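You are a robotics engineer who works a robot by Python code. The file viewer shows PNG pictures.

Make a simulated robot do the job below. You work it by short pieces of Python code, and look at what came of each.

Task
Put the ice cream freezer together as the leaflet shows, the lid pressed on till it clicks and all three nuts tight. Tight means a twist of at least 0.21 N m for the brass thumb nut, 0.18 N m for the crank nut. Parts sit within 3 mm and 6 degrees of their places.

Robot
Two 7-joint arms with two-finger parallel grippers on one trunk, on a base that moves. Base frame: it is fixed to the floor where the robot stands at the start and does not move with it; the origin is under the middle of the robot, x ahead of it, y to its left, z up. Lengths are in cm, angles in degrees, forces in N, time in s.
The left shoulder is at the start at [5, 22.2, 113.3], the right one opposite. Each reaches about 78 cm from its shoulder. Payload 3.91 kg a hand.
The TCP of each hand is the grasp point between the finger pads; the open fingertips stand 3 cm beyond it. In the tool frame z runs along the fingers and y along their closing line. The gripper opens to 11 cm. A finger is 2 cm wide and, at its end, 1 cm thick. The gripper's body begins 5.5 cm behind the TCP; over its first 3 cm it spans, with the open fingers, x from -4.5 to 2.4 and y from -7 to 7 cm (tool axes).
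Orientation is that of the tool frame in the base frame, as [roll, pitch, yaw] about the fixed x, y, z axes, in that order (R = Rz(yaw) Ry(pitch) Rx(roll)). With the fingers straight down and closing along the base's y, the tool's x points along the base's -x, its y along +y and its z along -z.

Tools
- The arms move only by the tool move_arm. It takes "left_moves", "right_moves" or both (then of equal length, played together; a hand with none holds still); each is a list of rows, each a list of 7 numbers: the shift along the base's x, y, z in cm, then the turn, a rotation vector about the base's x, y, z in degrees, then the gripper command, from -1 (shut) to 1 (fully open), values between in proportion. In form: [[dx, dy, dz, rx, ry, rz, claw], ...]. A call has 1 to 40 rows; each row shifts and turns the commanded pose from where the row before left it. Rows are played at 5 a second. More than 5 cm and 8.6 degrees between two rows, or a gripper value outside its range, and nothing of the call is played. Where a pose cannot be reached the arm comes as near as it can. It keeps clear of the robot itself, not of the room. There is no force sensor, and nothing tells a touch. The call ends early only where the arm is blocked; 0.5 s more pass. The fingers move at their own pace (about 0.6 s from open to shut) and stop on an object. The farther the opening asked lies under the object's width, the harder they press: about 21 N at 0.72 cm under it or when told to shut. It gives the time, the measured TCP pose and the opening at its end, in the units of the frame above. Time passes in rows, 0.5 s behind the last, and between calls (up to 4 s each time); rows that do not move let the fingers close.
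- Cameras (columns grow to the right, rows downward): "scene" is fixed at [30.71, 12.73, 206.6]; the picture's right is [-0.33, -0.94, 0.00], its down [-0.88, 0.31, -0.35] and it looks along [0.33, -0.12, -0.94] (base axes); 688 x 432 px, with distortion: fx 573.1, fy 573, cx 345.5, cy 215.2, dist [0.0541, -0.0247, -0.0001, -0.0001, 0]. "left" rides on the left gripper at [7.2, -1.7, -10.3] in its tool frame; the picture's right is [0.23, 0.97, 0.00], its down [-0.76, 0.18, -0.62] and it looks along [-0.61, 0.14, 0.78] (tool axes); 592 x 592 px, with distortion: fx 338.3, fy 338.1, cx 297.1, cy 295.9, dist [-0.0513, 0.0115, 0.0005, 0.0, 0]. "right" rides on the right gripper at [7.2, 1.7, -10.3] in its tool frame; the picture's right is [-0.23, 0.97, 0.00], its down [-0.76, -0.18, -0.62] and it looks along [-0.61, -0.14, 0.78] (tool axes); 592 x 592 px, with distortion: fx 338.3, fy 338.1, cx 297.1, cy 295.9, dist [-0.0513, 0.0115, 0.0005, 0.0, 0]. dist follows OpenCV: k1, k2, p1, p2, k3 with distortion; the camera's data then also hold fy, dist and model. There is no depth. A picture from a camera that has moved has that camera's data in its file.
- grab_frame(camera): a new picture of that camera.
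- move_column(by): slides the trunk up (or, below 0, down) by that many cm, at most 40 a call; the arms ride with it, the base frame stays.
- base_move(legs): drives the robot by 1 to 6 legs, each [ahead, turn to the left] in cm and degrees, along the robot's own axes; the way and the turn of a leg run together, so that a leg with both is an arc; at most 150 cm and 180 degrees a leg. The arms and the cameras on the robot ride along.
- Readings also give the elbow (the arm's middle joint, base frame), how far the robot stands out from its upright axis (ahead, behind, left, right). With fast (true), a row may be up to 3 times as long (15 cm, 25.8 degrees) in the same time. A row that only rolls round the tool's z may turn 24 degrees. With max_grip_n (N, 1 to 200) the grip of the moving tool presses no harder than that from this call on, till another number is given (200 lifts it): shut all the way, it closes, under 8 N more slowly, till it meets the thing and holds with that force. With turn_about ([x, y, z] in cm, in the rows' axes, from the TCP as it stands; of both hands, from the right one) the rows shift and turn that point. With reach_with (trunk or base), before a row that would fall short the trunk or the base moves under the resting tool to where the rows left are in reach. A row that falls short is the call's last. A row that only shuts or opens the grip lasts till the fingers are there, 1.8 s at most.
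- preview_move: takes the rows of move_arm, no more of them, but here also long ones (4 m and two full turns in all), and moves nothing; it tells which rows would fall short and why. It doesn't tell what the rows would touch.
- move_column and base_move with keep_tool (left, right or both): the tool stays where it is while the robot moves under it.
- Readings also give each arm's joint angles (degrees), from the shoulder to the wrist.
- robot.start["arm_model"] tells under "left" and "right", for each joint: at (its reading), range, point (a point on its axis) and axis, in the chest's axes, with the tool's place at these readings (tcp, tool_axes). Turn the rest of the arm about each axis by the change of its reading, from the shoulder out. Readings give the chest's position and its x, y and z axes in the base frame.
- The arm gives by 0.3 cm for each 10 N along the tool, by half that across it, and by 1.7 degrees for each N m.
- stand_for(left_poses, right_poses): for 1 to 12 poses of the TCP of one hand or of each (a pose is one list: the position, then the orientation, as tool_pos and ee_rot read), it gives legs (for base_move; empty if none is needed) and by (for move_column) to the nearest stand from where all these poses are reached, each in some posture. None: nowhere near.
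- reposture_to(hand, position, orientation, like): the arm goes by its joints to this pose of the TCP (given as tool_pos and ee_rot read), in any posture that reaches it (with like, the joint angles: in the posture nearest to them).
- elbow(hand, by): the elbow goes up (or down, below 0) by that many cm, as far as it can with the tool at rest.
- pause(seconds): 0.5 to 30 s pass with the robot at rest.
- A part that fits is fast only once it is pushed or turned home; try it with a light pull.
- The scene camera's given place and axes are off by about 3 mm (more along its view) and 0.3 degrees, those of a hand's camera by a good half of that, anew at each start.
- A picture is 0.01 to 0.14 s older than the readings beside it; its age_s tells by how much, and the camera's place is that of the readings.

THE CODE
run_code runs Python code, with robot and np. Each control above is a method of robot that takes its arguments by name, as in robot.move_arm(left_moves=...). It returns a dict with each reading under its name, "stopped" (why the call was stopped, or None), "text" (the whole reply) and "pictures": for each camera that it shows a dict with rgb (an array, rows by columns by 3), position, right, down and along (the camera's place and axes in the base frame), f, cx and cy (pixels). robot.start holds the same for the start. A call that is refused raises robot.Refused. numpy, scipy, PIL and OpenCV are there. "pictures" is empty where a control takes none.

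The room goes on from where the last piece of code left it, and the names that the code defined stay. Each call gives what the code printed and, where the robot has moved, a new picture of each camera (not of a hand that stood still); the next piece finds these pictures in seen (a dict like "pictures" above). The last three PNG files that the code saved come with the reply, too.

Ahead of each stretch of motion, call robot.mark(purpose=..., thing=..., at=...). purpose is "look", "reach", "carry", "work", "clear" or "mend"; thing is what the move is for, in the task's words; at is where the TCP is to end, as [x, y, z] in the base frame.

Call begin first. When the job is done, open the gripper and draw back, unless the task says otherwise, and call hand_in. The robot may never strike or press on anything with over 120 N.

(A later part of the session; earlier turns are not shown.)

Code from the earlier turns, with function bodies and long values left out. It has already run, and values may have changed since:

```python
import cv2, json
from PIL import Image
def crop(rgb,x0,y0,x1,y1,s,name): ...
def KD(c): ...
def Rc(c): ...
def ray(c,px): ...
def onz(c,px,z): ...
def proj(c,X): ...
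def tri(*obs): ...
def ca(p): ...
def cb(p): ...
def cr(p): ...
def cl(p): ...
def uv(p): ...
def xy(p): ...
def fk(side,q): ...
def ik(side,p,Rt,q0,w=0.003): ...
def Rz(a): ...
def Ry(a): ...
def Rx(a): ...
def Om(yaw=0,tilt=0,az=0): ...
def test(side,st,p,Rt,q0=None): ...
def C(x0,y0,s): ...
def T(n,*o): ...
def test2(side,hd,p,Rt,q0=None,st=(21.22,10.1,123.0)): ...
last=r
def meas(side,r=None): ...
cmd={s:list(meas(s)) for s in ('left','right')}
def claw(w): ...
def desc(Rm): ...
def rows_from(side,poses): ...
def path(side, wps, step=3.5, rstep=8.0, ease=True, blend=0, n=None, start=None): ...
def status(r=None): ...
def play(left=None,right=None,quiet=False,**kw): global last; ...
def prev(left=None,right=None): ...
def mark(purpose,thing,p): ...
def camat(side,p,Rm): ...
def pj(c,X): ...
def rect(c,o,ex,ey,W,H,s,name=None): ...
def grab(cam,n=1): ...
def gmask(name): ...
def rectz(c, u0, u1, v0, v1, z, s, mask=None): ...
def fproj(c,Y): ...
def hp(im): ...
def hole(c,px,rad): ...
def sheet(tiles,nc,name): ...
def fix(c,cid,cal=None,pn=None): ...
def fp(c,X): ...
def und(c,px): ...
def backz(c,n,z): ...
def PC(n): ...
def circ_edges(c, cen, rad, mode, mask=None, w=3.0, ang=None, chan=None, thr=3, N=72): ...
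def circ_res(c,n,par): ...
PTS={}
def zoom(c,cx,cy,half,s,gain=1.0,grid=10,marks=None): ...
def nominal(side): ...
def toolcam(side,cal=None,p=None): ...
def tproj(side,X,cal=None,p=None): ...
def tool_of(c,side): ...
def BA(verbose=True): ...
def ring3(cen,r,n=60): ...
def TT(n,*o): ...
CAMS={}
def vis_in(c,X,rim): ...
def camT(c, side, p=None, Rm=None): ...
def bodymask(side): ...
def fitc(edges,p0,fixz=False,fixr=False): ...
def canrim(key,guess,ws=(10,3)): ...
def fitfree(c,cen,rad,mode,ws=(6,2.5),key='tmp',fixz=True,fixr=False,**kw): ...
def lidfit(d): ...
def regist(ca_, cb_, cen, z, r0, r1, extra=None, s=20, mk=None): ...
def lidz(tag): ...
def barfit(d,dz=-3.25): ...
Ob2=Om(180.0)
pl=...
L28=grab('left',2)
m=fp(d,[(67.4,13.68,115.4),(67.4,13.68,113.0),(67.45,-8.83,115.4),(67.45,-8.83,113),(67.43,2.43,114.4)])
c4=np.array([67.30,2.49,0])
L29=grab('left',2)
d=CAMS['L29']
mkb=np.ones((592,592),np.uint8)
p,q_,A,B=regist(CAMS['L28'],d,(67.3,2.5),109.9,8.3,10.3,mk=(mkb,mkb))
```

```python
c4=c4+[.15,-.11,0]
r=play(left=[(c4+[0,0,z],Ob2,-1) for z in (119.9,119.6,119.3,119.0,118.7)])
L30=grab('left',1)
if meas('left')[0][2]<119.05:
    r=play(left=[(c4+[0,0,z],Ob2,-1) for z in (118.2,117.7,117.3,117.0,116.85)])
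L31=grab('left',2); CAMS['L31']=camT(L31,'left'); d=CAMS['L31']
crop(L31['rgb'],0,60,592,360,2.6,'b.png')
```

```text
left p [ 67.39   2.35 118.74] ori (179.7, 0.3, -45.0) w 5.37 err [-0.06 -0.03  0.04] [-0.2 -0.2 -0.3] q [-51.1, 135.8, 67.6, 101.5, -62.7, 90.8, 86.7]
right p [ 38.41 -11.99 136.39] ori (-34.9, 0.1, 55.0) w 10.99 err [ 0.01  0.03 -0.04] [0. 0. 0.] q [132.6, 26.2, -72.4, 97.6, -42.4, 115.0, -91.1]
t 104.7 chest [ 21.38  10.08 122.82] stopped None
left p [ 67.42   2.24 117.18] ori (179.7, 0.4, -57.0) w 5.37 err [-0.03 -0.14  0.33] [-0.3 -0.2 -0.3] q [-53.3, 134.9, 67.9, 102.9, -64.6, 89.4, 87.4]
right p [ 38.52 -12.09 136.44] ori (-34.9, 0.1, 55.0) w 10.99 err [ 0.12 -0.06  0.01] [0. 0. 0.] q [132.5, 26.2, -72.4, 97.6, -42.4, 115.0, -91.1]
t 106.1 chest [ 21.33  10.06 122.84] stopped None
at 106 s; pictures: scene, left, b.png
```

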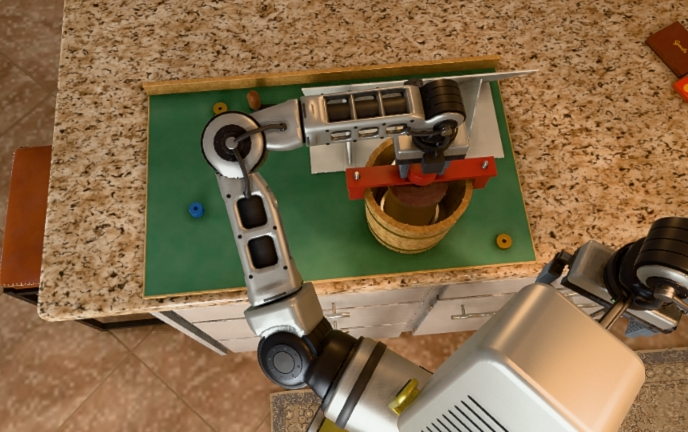

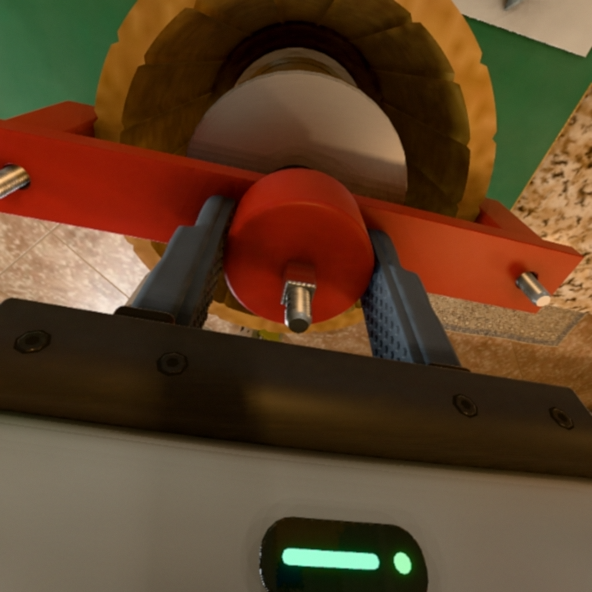

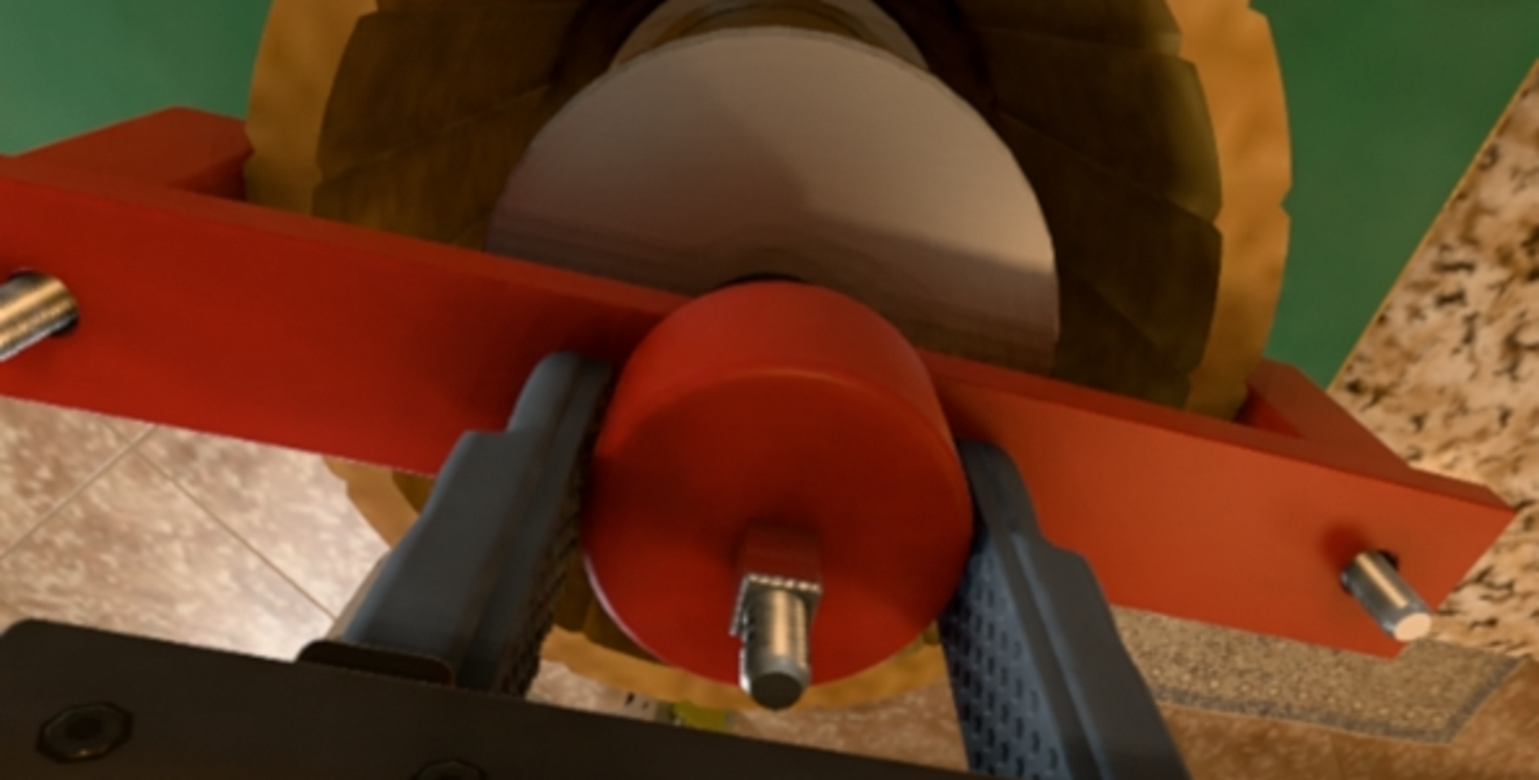

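```python
cmd['right']=list(meas('right'))
def pose_for(c,Rm,nt): return np.array(c,float)-Rm@np.array(nt,float)
On2=Om(195,14,15); n2=np.array([95.42,41.0,93.9])
g2=pose_for(n2,On2,[0,0,2.55]); pre2=g2-6*On2[:,2]+[0,0,0]
print(g2,pre2,test2('left',-34.7,g2,On2),test2('left',-34.7,pre2,On2))
On1=Om(8); pre1=np.array([58.9,-16.5,102.5])
st=(c4+[0,0,117.2],Ob2,claw(7.5))
plL=path('left',[(c4+[1.5,.3,123.8],None,claw(7.5)),((74,22,123),Om(186,3,15),claw(6)),((86,36,114),Om(192,11,15),claw(5.6)),(pre2,On2,claw(5.6))],step=3.6,blend=1,start=st)
plR=path('right',[((53,-17.5,118),Om(-5),claw(7)),((58,-17.3,108),On1,claw(5.6)),(pre1,On1,claw(5.6))],step=3.6,blend=1,n=len(plL)+2)
plL=[(st[0],Ob2,-1),st]+plL
print(len(plL),len(plR)); r_=prev(left=plL,right=plR)
for y_ in (0,-150,-320): print(y_,test2('right',-34.7,(67.45,-8.8,118.5),Om(y_),[100,-14,-83,38,-86,101,-y_-159]))
```

```text
[94.82 40.84 96.37] [ 93.42  40.46 102.2 ] (array([ 77.,  73., -90.,  49., -91.,  65.,  27.]), 0.0, 0.0, 'elbow', array([ 62.,  43., 121.])) (array([ 85.,  79., -88.,  59., -96.,  74.,  31.]), 0.0, 0.0, 'elbow', array([ 61.,  45., 122.]))
21 21
every row is in reach
0 (array([ 105.,  -17.,  -81.,   38.,  -85.,  104., -158.]), 0.0, 0.0, 'elbow', array([ 41., -17., 130.]))
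-150 (array([105., -17., -81.,  38., -85., 104.,  -8.]), 0.0, 0.0, 'elbow', array([ 41., -17., 130.]))
-320 (array([105., -17., -81.,  38., -85., 104., 162.]), 0.0, 0.0, 'elbow', array([ 41., -17., 130.]))
at 106 s; pictures: scene
```

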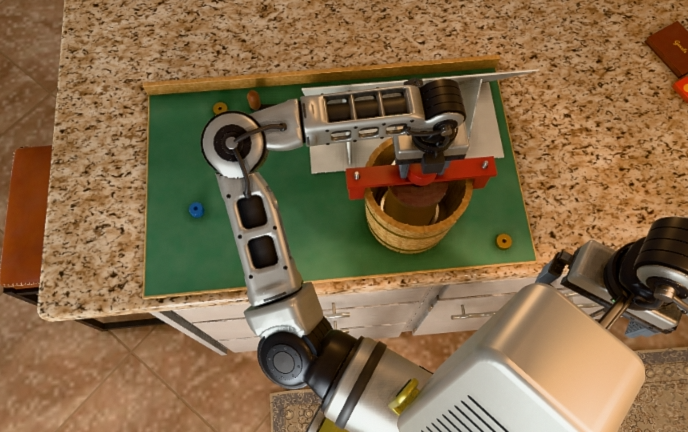

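```python
mark("clear","crossbar",st[0])
r=play(left=plL[:2],quiet=True)
mark("reach","brass thumb nuts",pre1)
plL=plL[2:]
plR=path('right',[((53,-17.5,118),Om(-5),claw(7)),((58,-17.3,108),On1,claw(5.6)),(pre1,On1,claw(5.6))],step=3.6,blend=1,n=len(plL))
r=play(left=plL,right=plR)
L32=grab('left',2); CAMS['L32']=camT(L32,'left'); R32=grab('right',2); CAMS['R32']=camT(R32,'right'); S32=grab('scene',3)
sheet([zoom(L32,298,190,90,4,1.2,20),zoom(R32,298,190,90,4,1.2,20)],2,'a.png')
```

```text
left p [ 93.62  40.33 102.38] ori (-165.3, 14.0, 15.0) w 5.65 err [ 0.2  -0.13  0.18] [ 0.   0.  -0.3] q [-54.7, 105.5, 34.9, 59.5, -78.7, 64.8, 30.5]
right p [ 58.67 -16.29 102.4 ] ori (7.9, 0.2, -19.0) w 5.6 err [-0.23  0.21 -0.1 ] [-0.1 -0.2 -0.1] q [95.2, 12.0, -99.6, 83.4, -84.1, 82.2, -152.3]
t 111.3 chest [ 21.3   10.04 122.74] stopped None
at 111 s; pictures: scene, right, left, a.png
```

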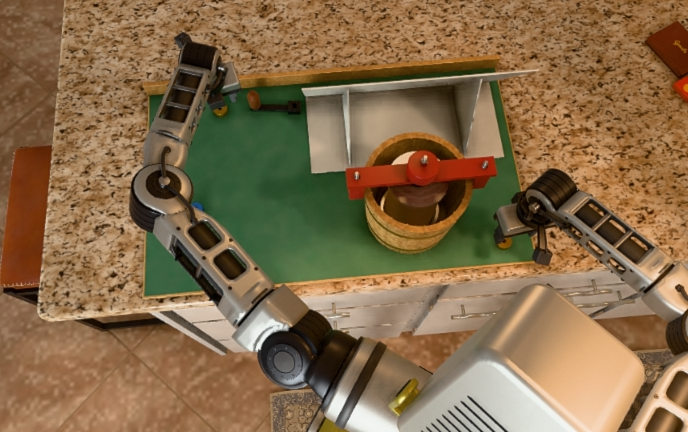

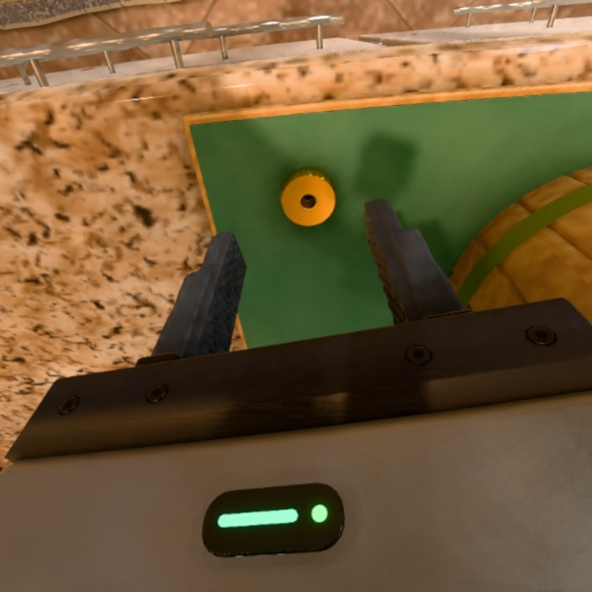

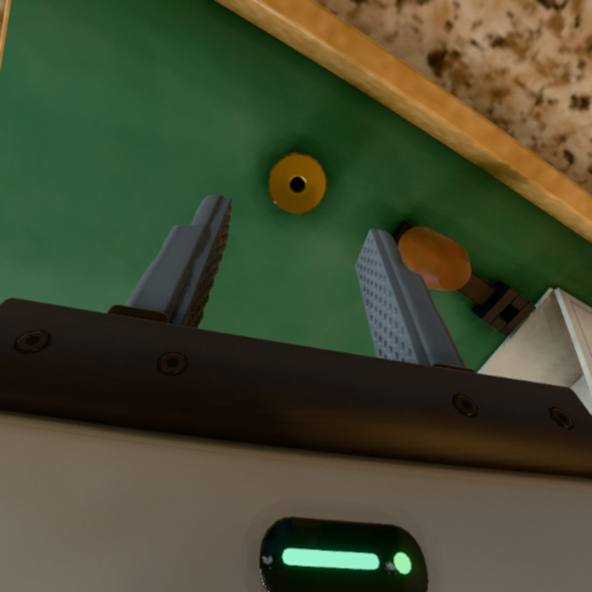

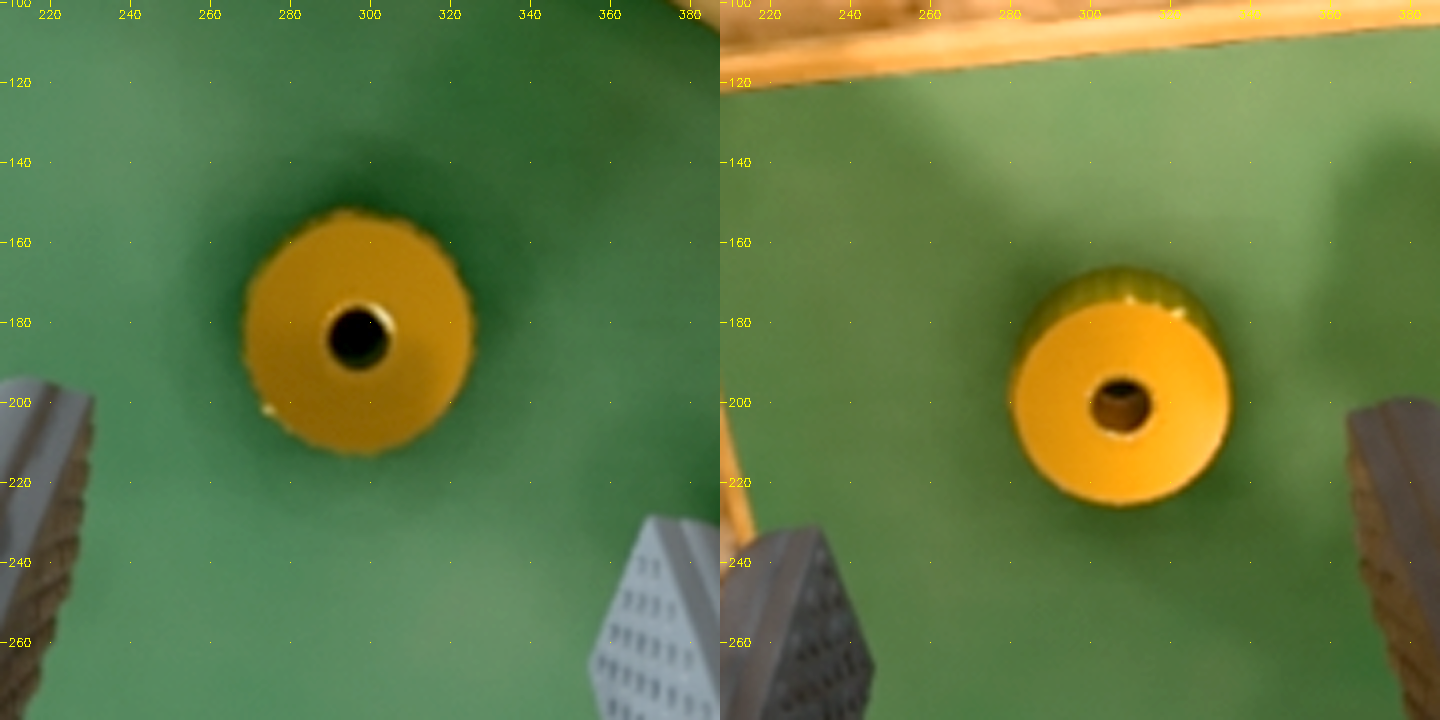

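```python
def camM(c,side):
    p,Rm=meas(side); return camT(c,side,p,Rm)
for nm,c,side,w0 in (('nut2',L32,'left',PTS['nut2']),('nut1',R32,'right',PTS['nut1'])):
    for tag,d in (('cmd',CAMS['L32' if side=='left' else 'R32']),('meas',camM(c,side)),('cam',fix(c,side))):
        o,e,_=fitfree(d,[w0[0],w0[1],94.35],1.58,-1,chan=(1,0,-.5),ws=(8,2.5)); h,e2,_=fitfree(d,o[:3],.44,1,chan=(1,0,-.5),ws=(3,2))
        print(nm,tag,o,e,h,e2)
print(PTS['nut2'],PTS['nut1'])
d=fix(R32,'right')
for z in (92.8,93.0,93.2): print('foot',z,fitfree(d,[59.1,-16.03,z],1.6,-1,chan=(1,0,-.5),ws=(3,1.5),fixr=True,ang=np.linspace(150,240,20),thr=2)[:2])
```

```text
nut2 cmd [95.53 41.1  94.35  1.53] 0.19 [95.51 41.09 94.35  0.4 ] 0.09
nut2 meas [95.71 40.94 94.35  1.54] 0.17 [95.69 40.93 94.35  0.4 ] 0.09
nut2 cam [95.41 40.94 94.35  1.55] 0.17 [95.4  40.93 94.35  0.4 ] 0.09
nut1 cmd [ 59.54 -16.1   94.35   1.53] 0.09 [ 59.53 -16.11  94.35   0.42] 0.14
nut1 meas [ 59.3  -15.91  94.35   1.52] 0.09 [ 59.29 -15.91  94.35   0.42] 0.14
nut1 cam [ 59.29 -15.98  94.35   1.53] 0.09 [ 59.29 -15.99  94.35   0.42] 0.14
[95.4  40.97 94.43] [ 59.1  -16.03  94.33]
foot 92.8 (array([ 59.1 , -16.03,  92.8 ,   1.6 ]), 0.0)
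foot 93.0 (array([ 59.26, -15.98,  93.  ,   1.6 ]), 0.0)
foot 93.2 (array([ 59.1 , -16.03,  93.2 ,   1.6 ]), 0.0)
at 111 s; pictures: none, as the robot has not moved
```

```python
g2=pose_for([95.5,41.07,93.92],On2,[0,0,2.55]); g1=np.array([59.42,-16.08,96.35])
mark("reach","brass thumb nuts",g1)
plL=path('left',[(g2-2.5*On2[:,2],On2,claw(5.2)),(g2,On2,claw(4.8))],step=1.7,n=5)+[(g2,On2,-1)]*2
plR=path('right',[(g1+[0,0,2.5],On1,claw(5.2)),(g1,On1,claw(4.8))],step=1.7,n=5)+[(g1,On1,-1)]*2
r=play(left=plL,right=plR)
if 2.7<last['left_grip_width']<3.4 and 2.7<last['right_grip_width']<3.4:
    mark("carry","brass thumb nuts",(67.45,-8.8,119))
    r=play(left=[(g2+[-.15*z,-.05*z,z],On2,-1) for z in (.4,1.2,2.3,3.3,4)],right=[(g1+[-.1*z,-.15*z,z],On1,-1) for z in (.4,1.2,2.3,3.3,4)])
L33=grab('left',2); R33=grab('right',2)
sheet([zoom(L33,298,230,70,5,1.3,20),zoom(R33,298,230,70,5,1.3,20)],2,'a.png')
```

```text
left p [94.9  40.78 96.56] ori (-165.3, 14.0, 15.0) w 3.11 err [-0.01 -0.13  0.17] [ 0.   0.  -0.3] q [-67.6, 114.7, 23.5, 49.5, -55.5, 51.0, 21.8]
right p [ 59.33 -15.86  96.42] ori (7.8, 0.1, -127.0) w 3.07 err [-0.09  0.22  0.07] [-0.1  0.1 -0.2] q [88.8, 9.3, -103.3, 79.4, -88.9, 76.7, -152.8]
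t 113.6 chest [ 21.15  10.15 123.07] stopped None
left p [ 94.22  40.59 100.55] ori (-165.3, 14.0, 15.0) w 3.11 err [-0.08 -0.12  0.16] [ 0.   0.  -0.3] q [-54.5, 112.8, 18.3, 55.3, -61.8, 55.6, 25.5]
right p [ 58.85 -16.51 100.3 ] ori (7.9, 0.2, -82.0) w 3.07 err [-0.17  0.17 -0.05] [-0.2 -0.  -0.1] q [92.8, 11.7, -100.7, 82.5, -86.1, 80.4, -152.7]
t 115.1 chest [ 21.16  10.14 123.07] stopped None
at 115 s; pictures: scene, right, left, a.png
```

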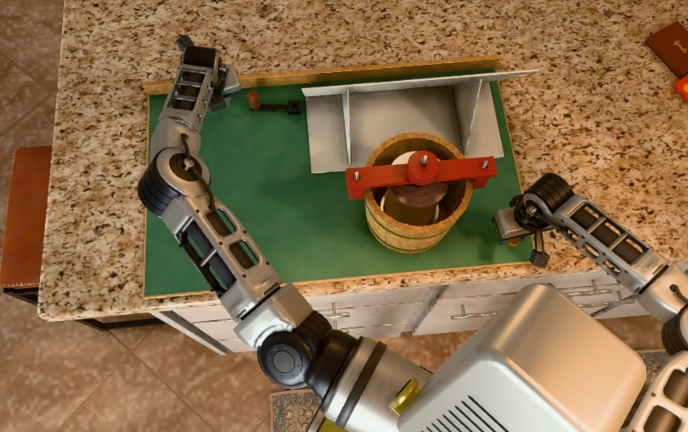

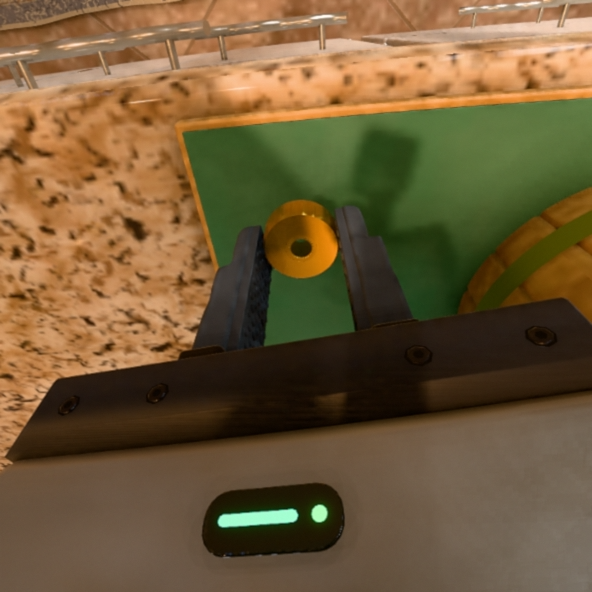

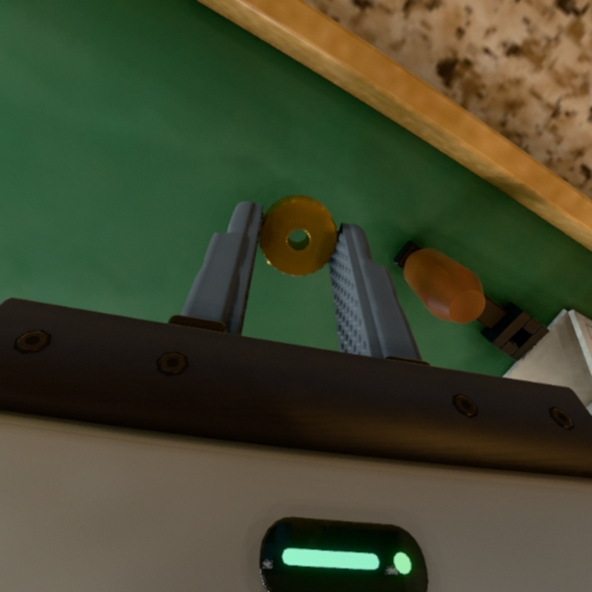

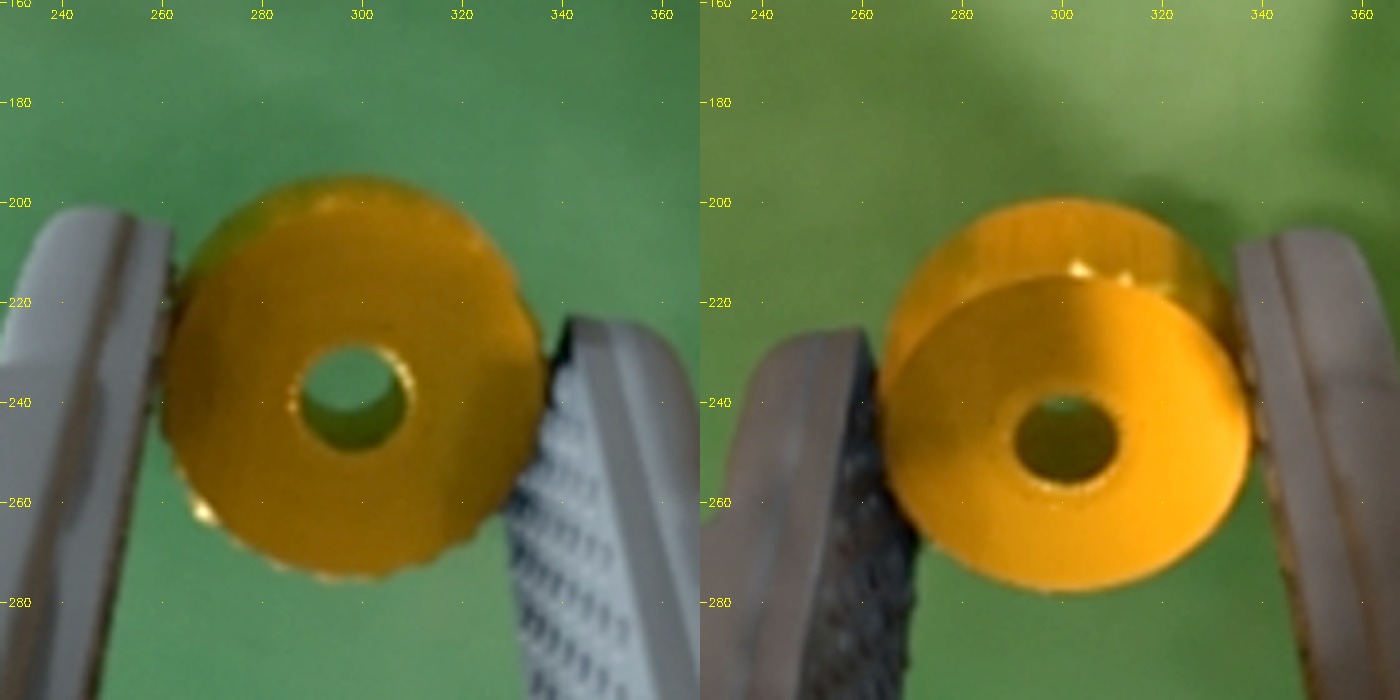

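```python
def nutfit(c,side,dz,r_out,r_in,chan=(1,0,-.5),az=None,fixz=True):
    p,Rm=cmd[side]; d=camT(c,side); ca_=uv(d['position'])-p; az=np.degrees(np.arctan2(ca_[1],ca_[0]))
    g=p+Rm[:,2]*(-dz/-Rm[2,2])
    h,e2,_=fitfree(d,g,r_in,1,chan=chan,ws=(6,2),fixr=True,thr=2)
    o,e,_=fitfree(d,h[:3],r_out,-1,chan=chan,ws=(4,2),ang=az+np.linspace(115,245,40))
    nt=Rm.T@(h[:3]-p); print(side,'hole',h,e2,'outer',o,e,'in tool',nt); return nt
ntR=nutfit(R33,'right',-2.07,1.53,.42); ntL=nutfit(L33,'left',-2.18,1.53,.41)
SR=np.array([67.44,-8.83,115.46]); SL=np.array([67.38,13.68,115.46]); NH=1.4
def OL(yaw): return Rz(yaw-195)@On2
OR0=Om(3)
hovR=pose_for(SR+[-4.4,-.2,NH+.9],OR0,ntR); hovL=pose_for(SL+Rz(85)@[4.2,0,0]+[0,0,NH+.9],OL(265),ntL)
plL=path('left',[((86,37,109),OL(212),-1),((74.5,28,118.5),OL(245),-1),(hovL+[.7,3,.5],OL(262),-1),(hovL,OL(265),-1)],step=2.9,blend=1)
plR=path('right',[((57.8,-17,113),Om(6),-1),((58.2,-12,119.5),Om(4),-1),(hovR+[-2.5,-.2,.2],OR0,-1),(hovR,OR0,-1)],step=2.9,blend=.8,n=len(plL))
print(hovR,hovL,len(plL)); r_=prev(left=plL,right=plR)
```

```text
right hole [ 59.08 -16.7   98.28   0.42] 0.23 outer [ 59.07 -16.7   98.28   1.55] 0.09 in tool [-0.05 -0.03  2.07]
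left hole [94.97 40.89 98.21  0.41] 0.21 outer [94.97 40.93 98.21  1.54] 0.31 in tool [0.14 0.   2.28]
[ 62.98  -9.01 119.83] [ 67.68  17.18 119.94] 17
every row is in reach
at 115 s; pictures: scene
```

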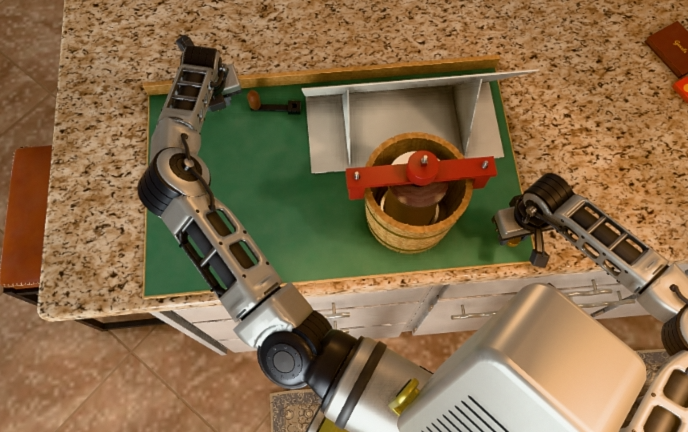

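```python
mark("carry","brass thumb nuts",hovR)
r=play(left=plL,right=plR)
L34=grab('left',2); R34=grab('right',2); CAMS['L34']=camT(L34,'left'); CAMS['R34']=camT(R34,'right')
mR=fp(CAMS['R34'],[SR,SR-[0,0,1.53]]); mL=fp(CAMS['L34'],[SL,SL-[0,0,1.53]])
sheet([zoom(L34,298,275,60,6,1.3,10,mL),zoom(R34,298,275,60,6,1.3,10,mR)],2,'a.png')
```

```text
left p [ 67.59  17.   120.08] ori (-95.3, 14.1, 84.0) w 3.11 err [-0.09 -0.18  0.14] [ 0.1 -0.2 -0.3] q [-12.4, 137.0, 21.2, 113.7, -52.9, 88.0, 152.7]
right p [ 62.95  -8.79 119.69] ori (2.9, 0.2, -151.0) w 3.07 err [-0.03  0.21 -0.14] [-0.1  0.2 -0.1] q [111.3, -6.2, -89.6, 59.6, -70.6, 99.1, -150.5]
t 118.8 chest [ 21.18   9.96 122.94] stopped None
at 119 s; pictures: scene, right, left, a.png
```

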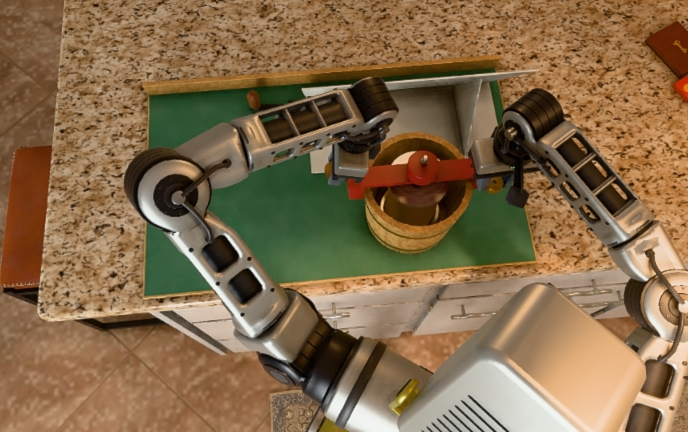

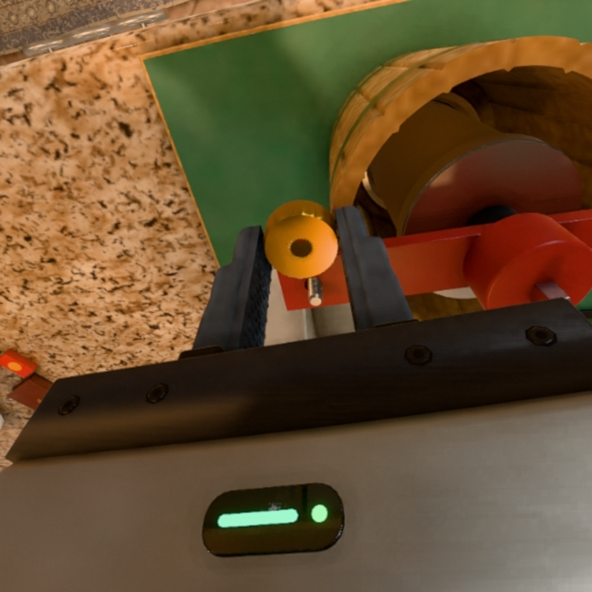

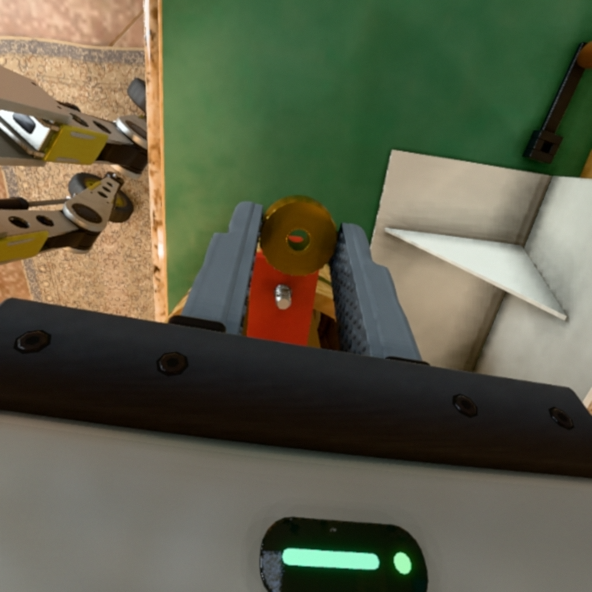

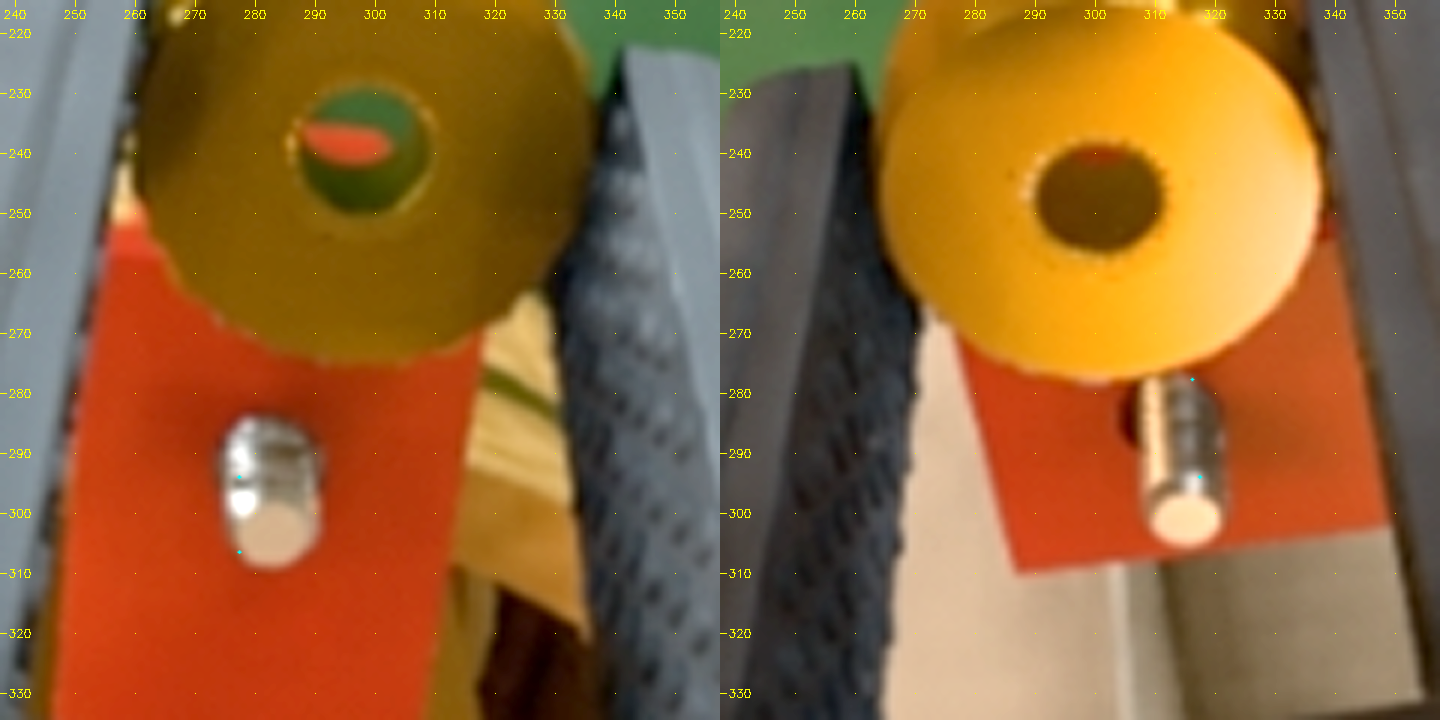

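```python
d=CAMS['R34']
print('cam tool',tool_of(R34,'right')[0],desc(tool_of(R34,'right')[1]),'meas',meas('right')[0],'cmd',cmd['right'][0])
mk=bodymask('right'); cv2.fillPoly(mk,[np.array([(330,200),(365,200),(390,232),(592,205),(592,300),(340,340)])],0)
pr,e,E1=fitfree(d,[67.8,2.3,109.97],8.73,1,ws=(8,3),fixz=False,fixr=True,chan=(1,0,0),mask=mk,thr=6,N=144); print('rim',pr,e,len(E1))
pl_,e,E2=fitfree(d,[67.8,2.3,110.78],5.5,-1,ws=(8,3),fixz=False,fixr=True,chan=(0,0,1),mask=mk,thr=1.5,N=144); print('lid',pl_,e,len(E2))
for z in (113.93,114.2,114.5):
    X=backz(d,und(d,[(287,310.3),(349,302.3),(384,240),(484,226)]),z); print(z,X[:,:2].round(2).tolist())
for z in (115.46,115.7,116): print(z,backz(d,und(d,[(315.3,301)]),z))
Image.fromarray(zoom(R34,440,190,160,4.5,1.3,20,np.r_[E1,E2])).save('a.png')
print('scene stud R',backz(fix(S32,'scene'),und(S32,[(485.7,162.2)]),115.46))
```

```text
cam tool [ 62.92  -8.86 119.78] (3.0, 0.2, -140.0) meas [ 62.95  -8.79 119.69] cmd [ 62.98  -9.01 119.83]
rim [ 67.66   2.24 110.26   8.73] 0.07 36
lid [ 67.75   2.32 110.8    5.5 ] 0.18 59
113.93 [[69.63, -11.0], [69.65, -7.09], [65.58, -4.86], [65.62, 0.44]]
114.2 [[69.39, -10.95], [69.42, -7.1], [65.42, -4.91], [65.46, 0.3]]
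114.5 [[69.14, -10.89], [69.16, -7.12], [65.24, -4.97], [65.28, 0.14]]
115.46 [[ 67.91  -9.02 115.46]]
115.7 [[ 67.72  -9.   115.7 ]]
116 [[ 67.47  -8.98 116.  ]]
scene stud R [[ 67.36  -8.9  115.46]]
at 119 s; pictures: a.png
```

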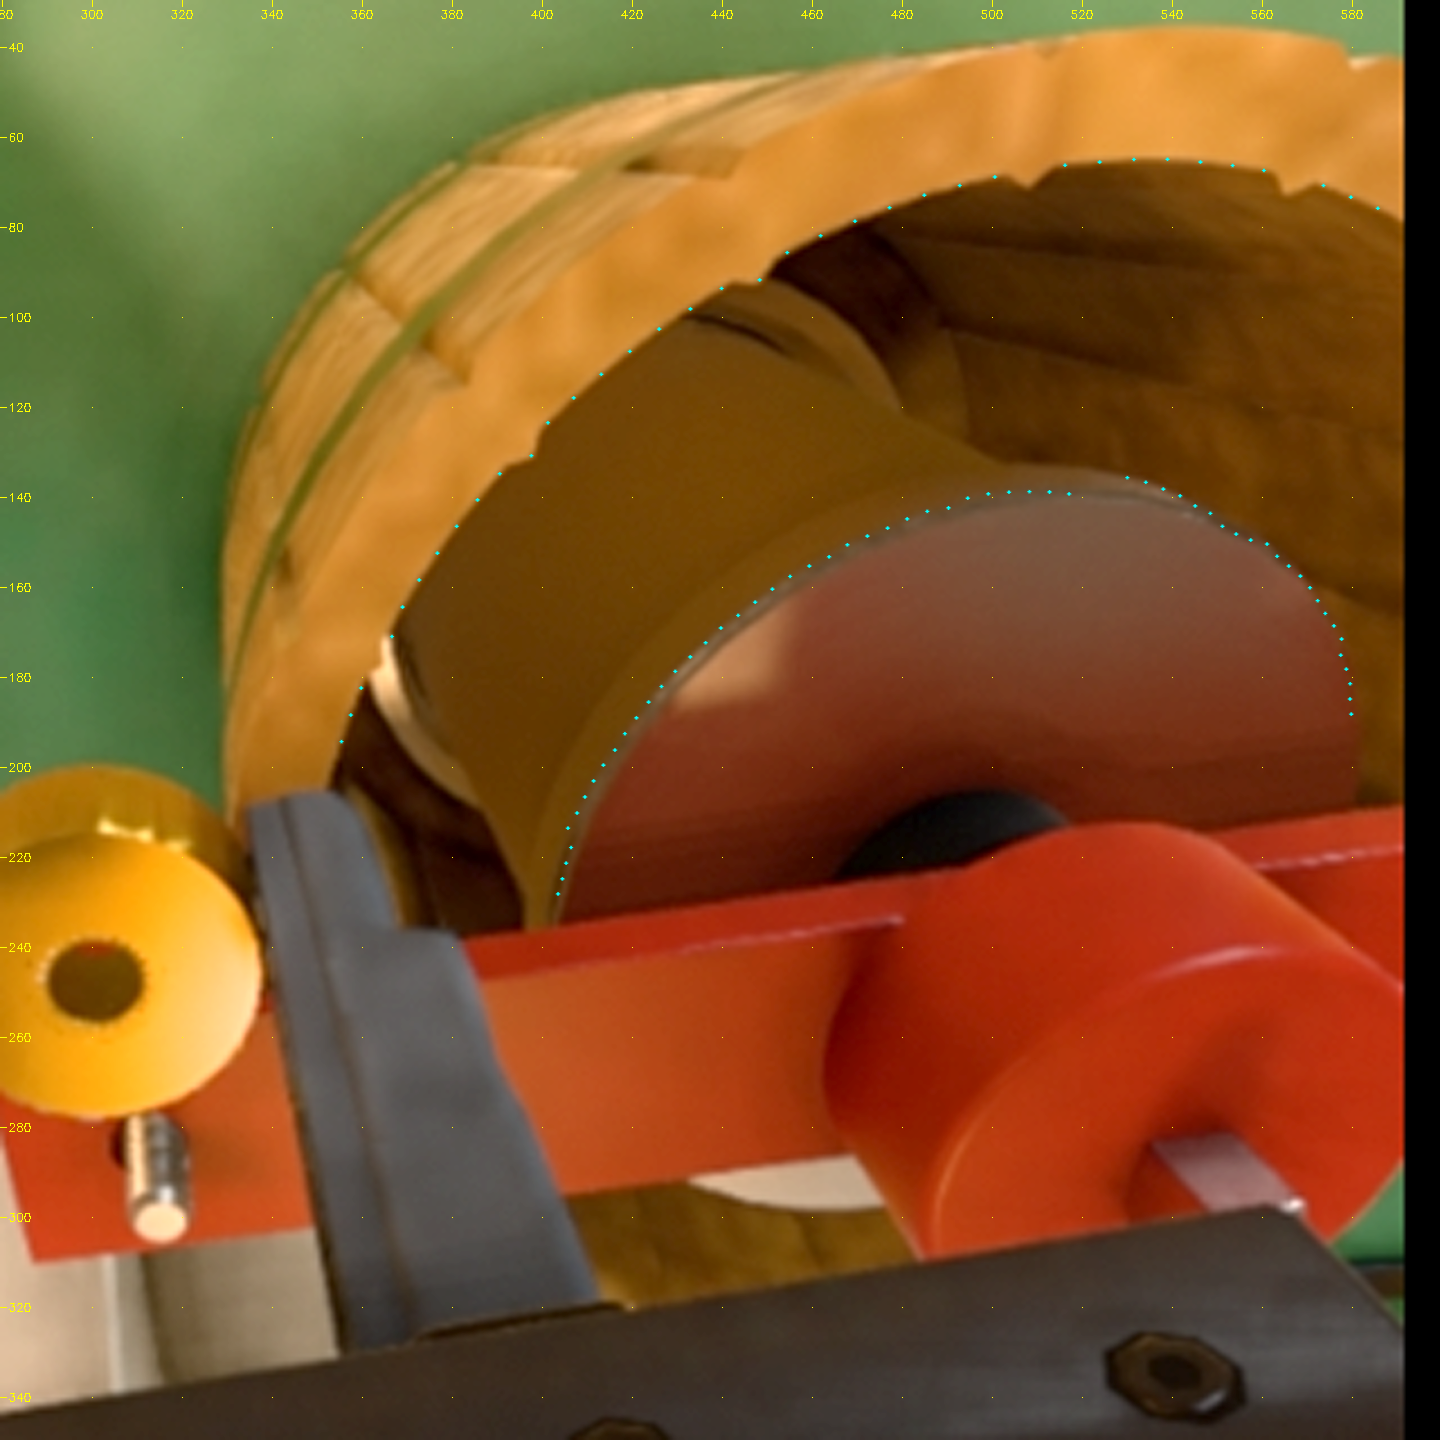

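```python
ntR=nutfit(R34,'right',-1.92,1.55,.42)
SRc=np.array([67.68,-9.0,115.75]); rim34=pr.copy()
tR=pose_for(SRc+[0,0,NH+.35],OR0,ntR); print(tR)
mark("carry","brass thumb nut",tR)
p0=cmd['right'][0]
pl=[(p0+(tR-p0)*np.array([a,a,b]),OR0,-1) for a,b in ((.25,0),(.6,.15),(.88,.5),(1,1))]
r=play(right=pl)
R35=grab('right',2); CAMS['R35']=camT(R35,'right'); d=CAMS['R35']
mkR=bodymask('right'); cv2.fillPoly(mkR,[np.array([(185,360),(235,222),(262,195),(365,195),(390,232),(420,330)])],0)
pr,e,E1=fitfree(d,rim34[:3],8.73,1,ws=(6,2.5),fixz=True,fixr=True,chan=(1,0,0),mask=mkR,thr=6,ang=np.linspace(165,262,50)); print('rim',pr,e,len(E1),pr-rim34)
Image.fromarray(zoom(R35,420,190,175,4,1.3,20,E1)).save('a.png')
```

```text
right hole [ 62.95  -9.02 117.91   0.43] 0.26 outer [ 62.95  -9.02 117.91   1.52] 0.18 in tool [ 0.03 -0.01  1.92]
[ 67.71  -8.99 119.42]
left p [ 67.64  17.03 120.06] ori (-95.3, 14.1, 84.0) w 3.11 err [-0.05 -0.14  0.12] [ 0.1 -0.2 -0.3] q [-12.4, 137.0, 21.1, 113.7, -53.0, 87.9, 152.6]
right p [ 67.62  -8.77 119.45] ori (3.0, 0.3, -132.0) w 3.07 err [-0.09  0.22  0.03] [-0.2  0.2  0. ] q [109.8, -19.0, -91.3, 33.9, -73.0, 101.4, -163.6]
t 120.0 chest [ 21.17   9.96 122.94] stopped None
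rim [ 67.76   2.2  110.26   8.73] 0.1 23 [ 0.1  -0.04 -0.   -0.  ]
at 120 s; pictures: scene, right, a.png
```

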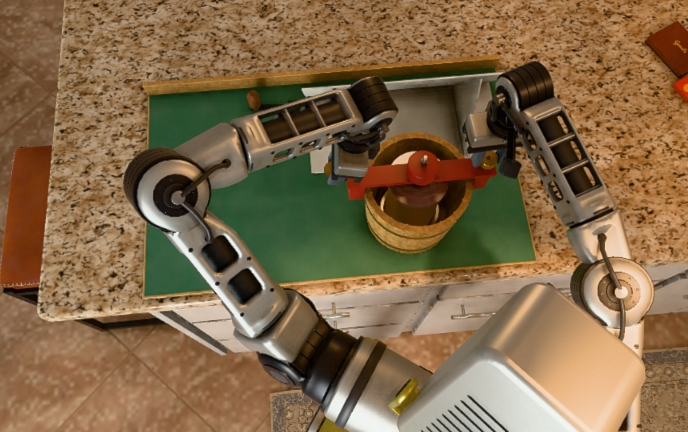

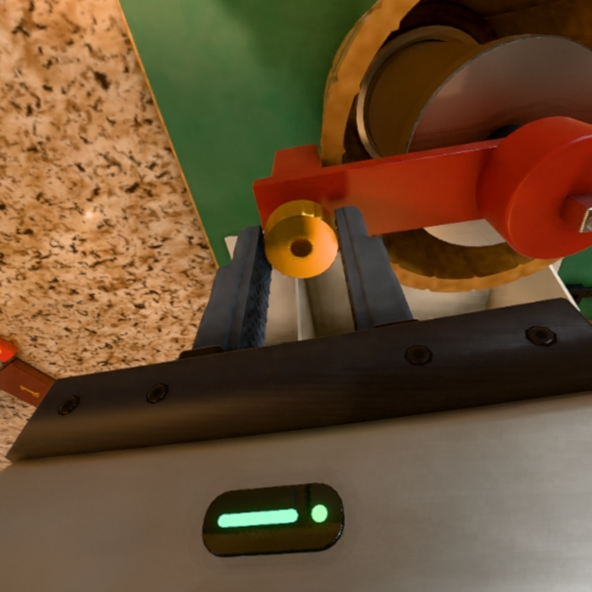

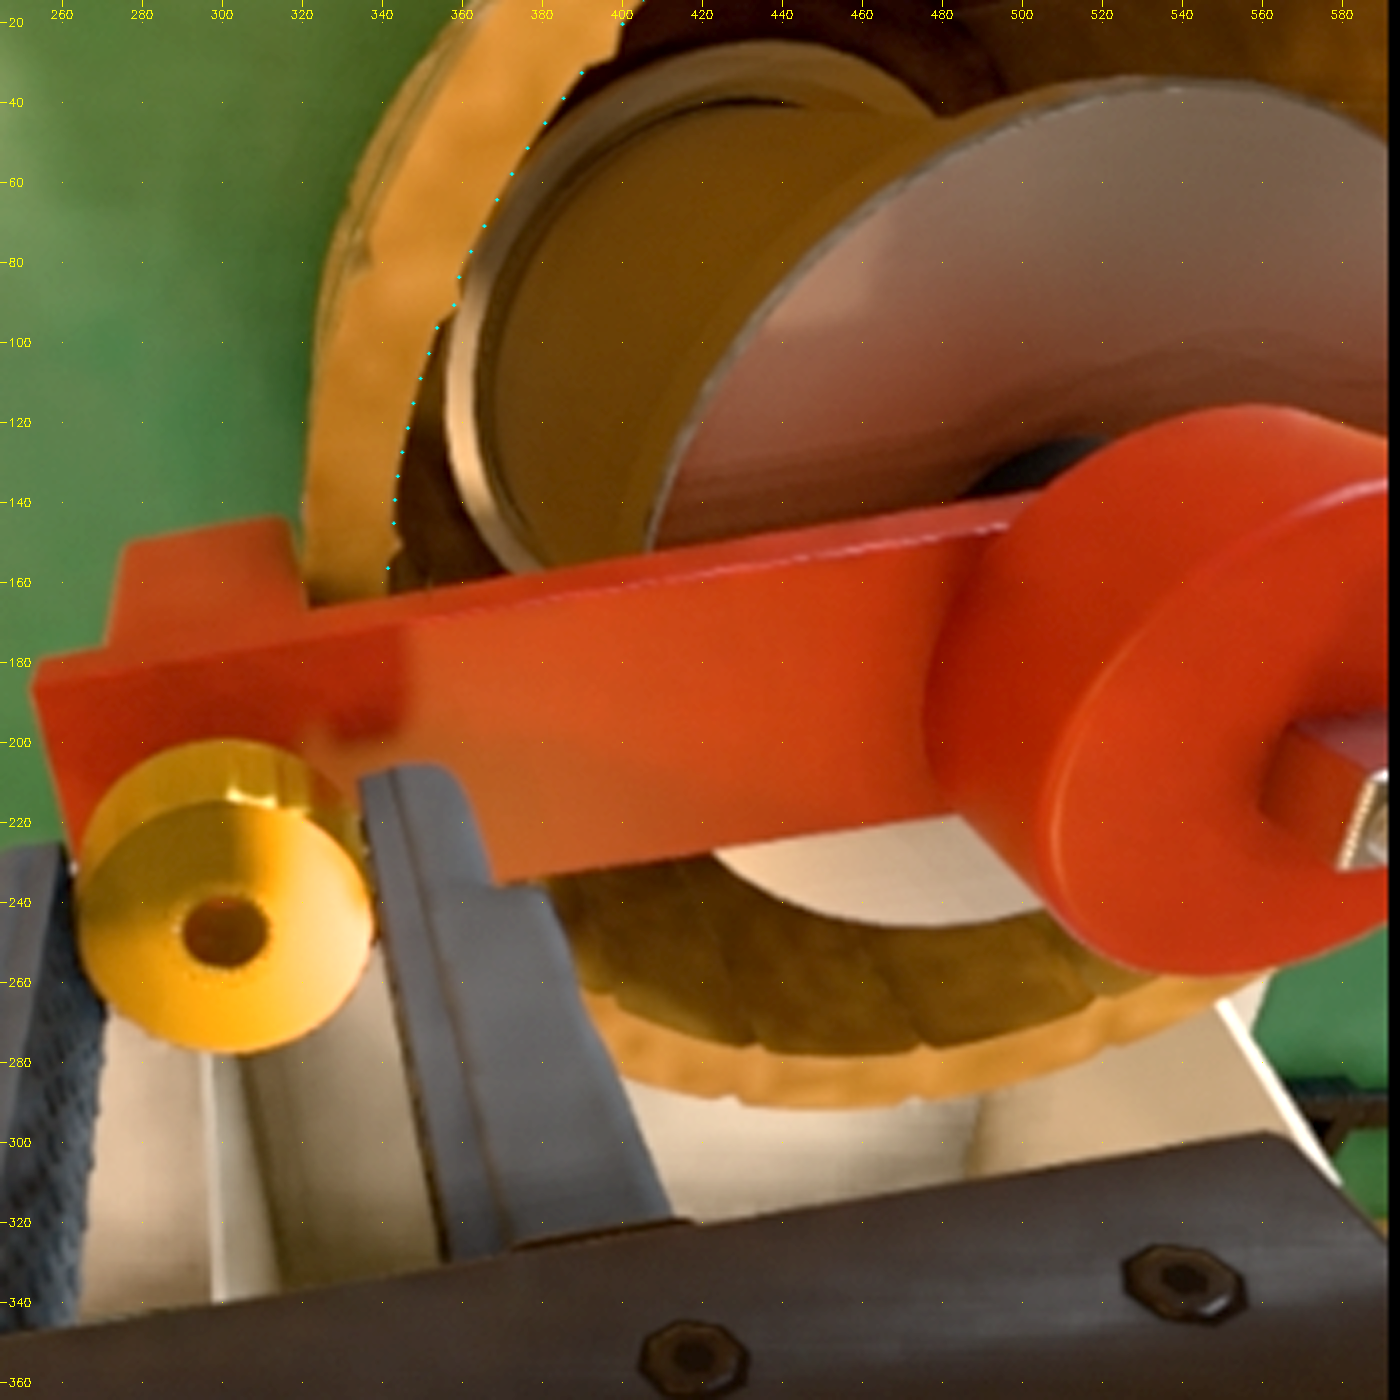

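```python
pr,e,E1=fitfree(d,rim34[:3]+[.1,0,0],8.73,1,ws=(5,2.5),fixz=False,fixr=True,chan=(1,0,0),mask=mkR,thr=4,ang=np.r_[np.linspace(200,255,40),np.linspace(-42,8,40)]); print('rim',pr,e,len(E1),pr-rim34)
zb=113.93+pr[2]-109.97
X=backz(d,und(d,[(252,186),(262,226),(360,168),(480,148),(385,234.8),(470,219.8)]),zb); print(X)
d34=CAMS['R34']; X=backz(d34,und(d34,[(287,310.3),(277,273),(349,302.3),(420,292.5),(465,286),(390,246.5),(470,235)]),114.22); print(X)
print('nut axis',cmd['right'][0]+cmd['right'][1]@ntR)
```

```text
rim [ 67.77   2.21 110.17   8.73] 0.07 64 [ 0.11 -0.03 -0.09 -0.  ]
[[ 65.96 -10.99 114.13]
 [ 68.06 -11.02 114.13]
 [ 65.99  -5.96 114.13]
 [ 65.97  -0.64 114.13]
 [ 69.64  -4.9  114.13]
 [ 69.5   -0.63 114.13]]
[[ 69.38 -10.95 114.22]
 [ 66.51 -10.96 114.22]
 [ 69.4   -7.1  114.22]
 [ 69.38  -2.84 114.22]
 [ 69.35  -0.2  114.22]
 [ 65.87  -4.6  114.22]
 [ 65.87  -0.37 114.22]]
nut axis [ 67.68  -9.   117.5 ]
at 120 s; pictures: none, as the robot has not moved
```

```python
axR=np.array([67.79,-9.03,0.])
def PR(zb,yaw): 
    Rm=Om(yaw); return (pose_for(axR+[0,0,zb+NH],Rm,ntR),Rm,-1)
r=play(right=[PR(z,3) for z in (116.0,115.75,115.5,115.3,115.15)])
R36=grab('right',2); CAMS['R36']=camT(R36,'right'); d=CAMS['R36']
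pr,e,E1=fitfree(d,[67.77,2.21,110.1],8.73,1,ws=(6,2.5),fixz=False,fixr=True,chan=(1,0,0),mask=mkR,thr=4,ang=np.r_[np.linspace(200,255,40),np.linspace(-42,8,40)]); print('rim',pr,e,len(E1))
sheet([zoom(R35,300,240,50,7,1.2,10),zoom(R36,300,240,50,7,1.2,10)],2,'a.png')
```

```text
left p [ 67.62  17.03 120.05] ori (-95.3, 14.1, 84.0) w 3.11 err [-0.07 -0.15  0.11] [ 0.1 -0.2 -0.3] q [-12.4, 136.9, 21.1, 113.7, -53.0, 87.9, 152.6]
right p [ 67.61  -8.91 118.45] ori (2.9, 0.3, -159.0) w 3.07 err [-0.21  0.11 -0.02] [-0.1  0.3 -0.1] q [108.8, -18.8, -91.7, 34.7, -73.4, 100.4, -163.2]
t 121.3 chest [ 21.17   9.95 122.93] stopped None
rim [ 67.72   2.24 110.04   8.73] 0.11 64
at 121 s; pictures: scene, right, a.png
```

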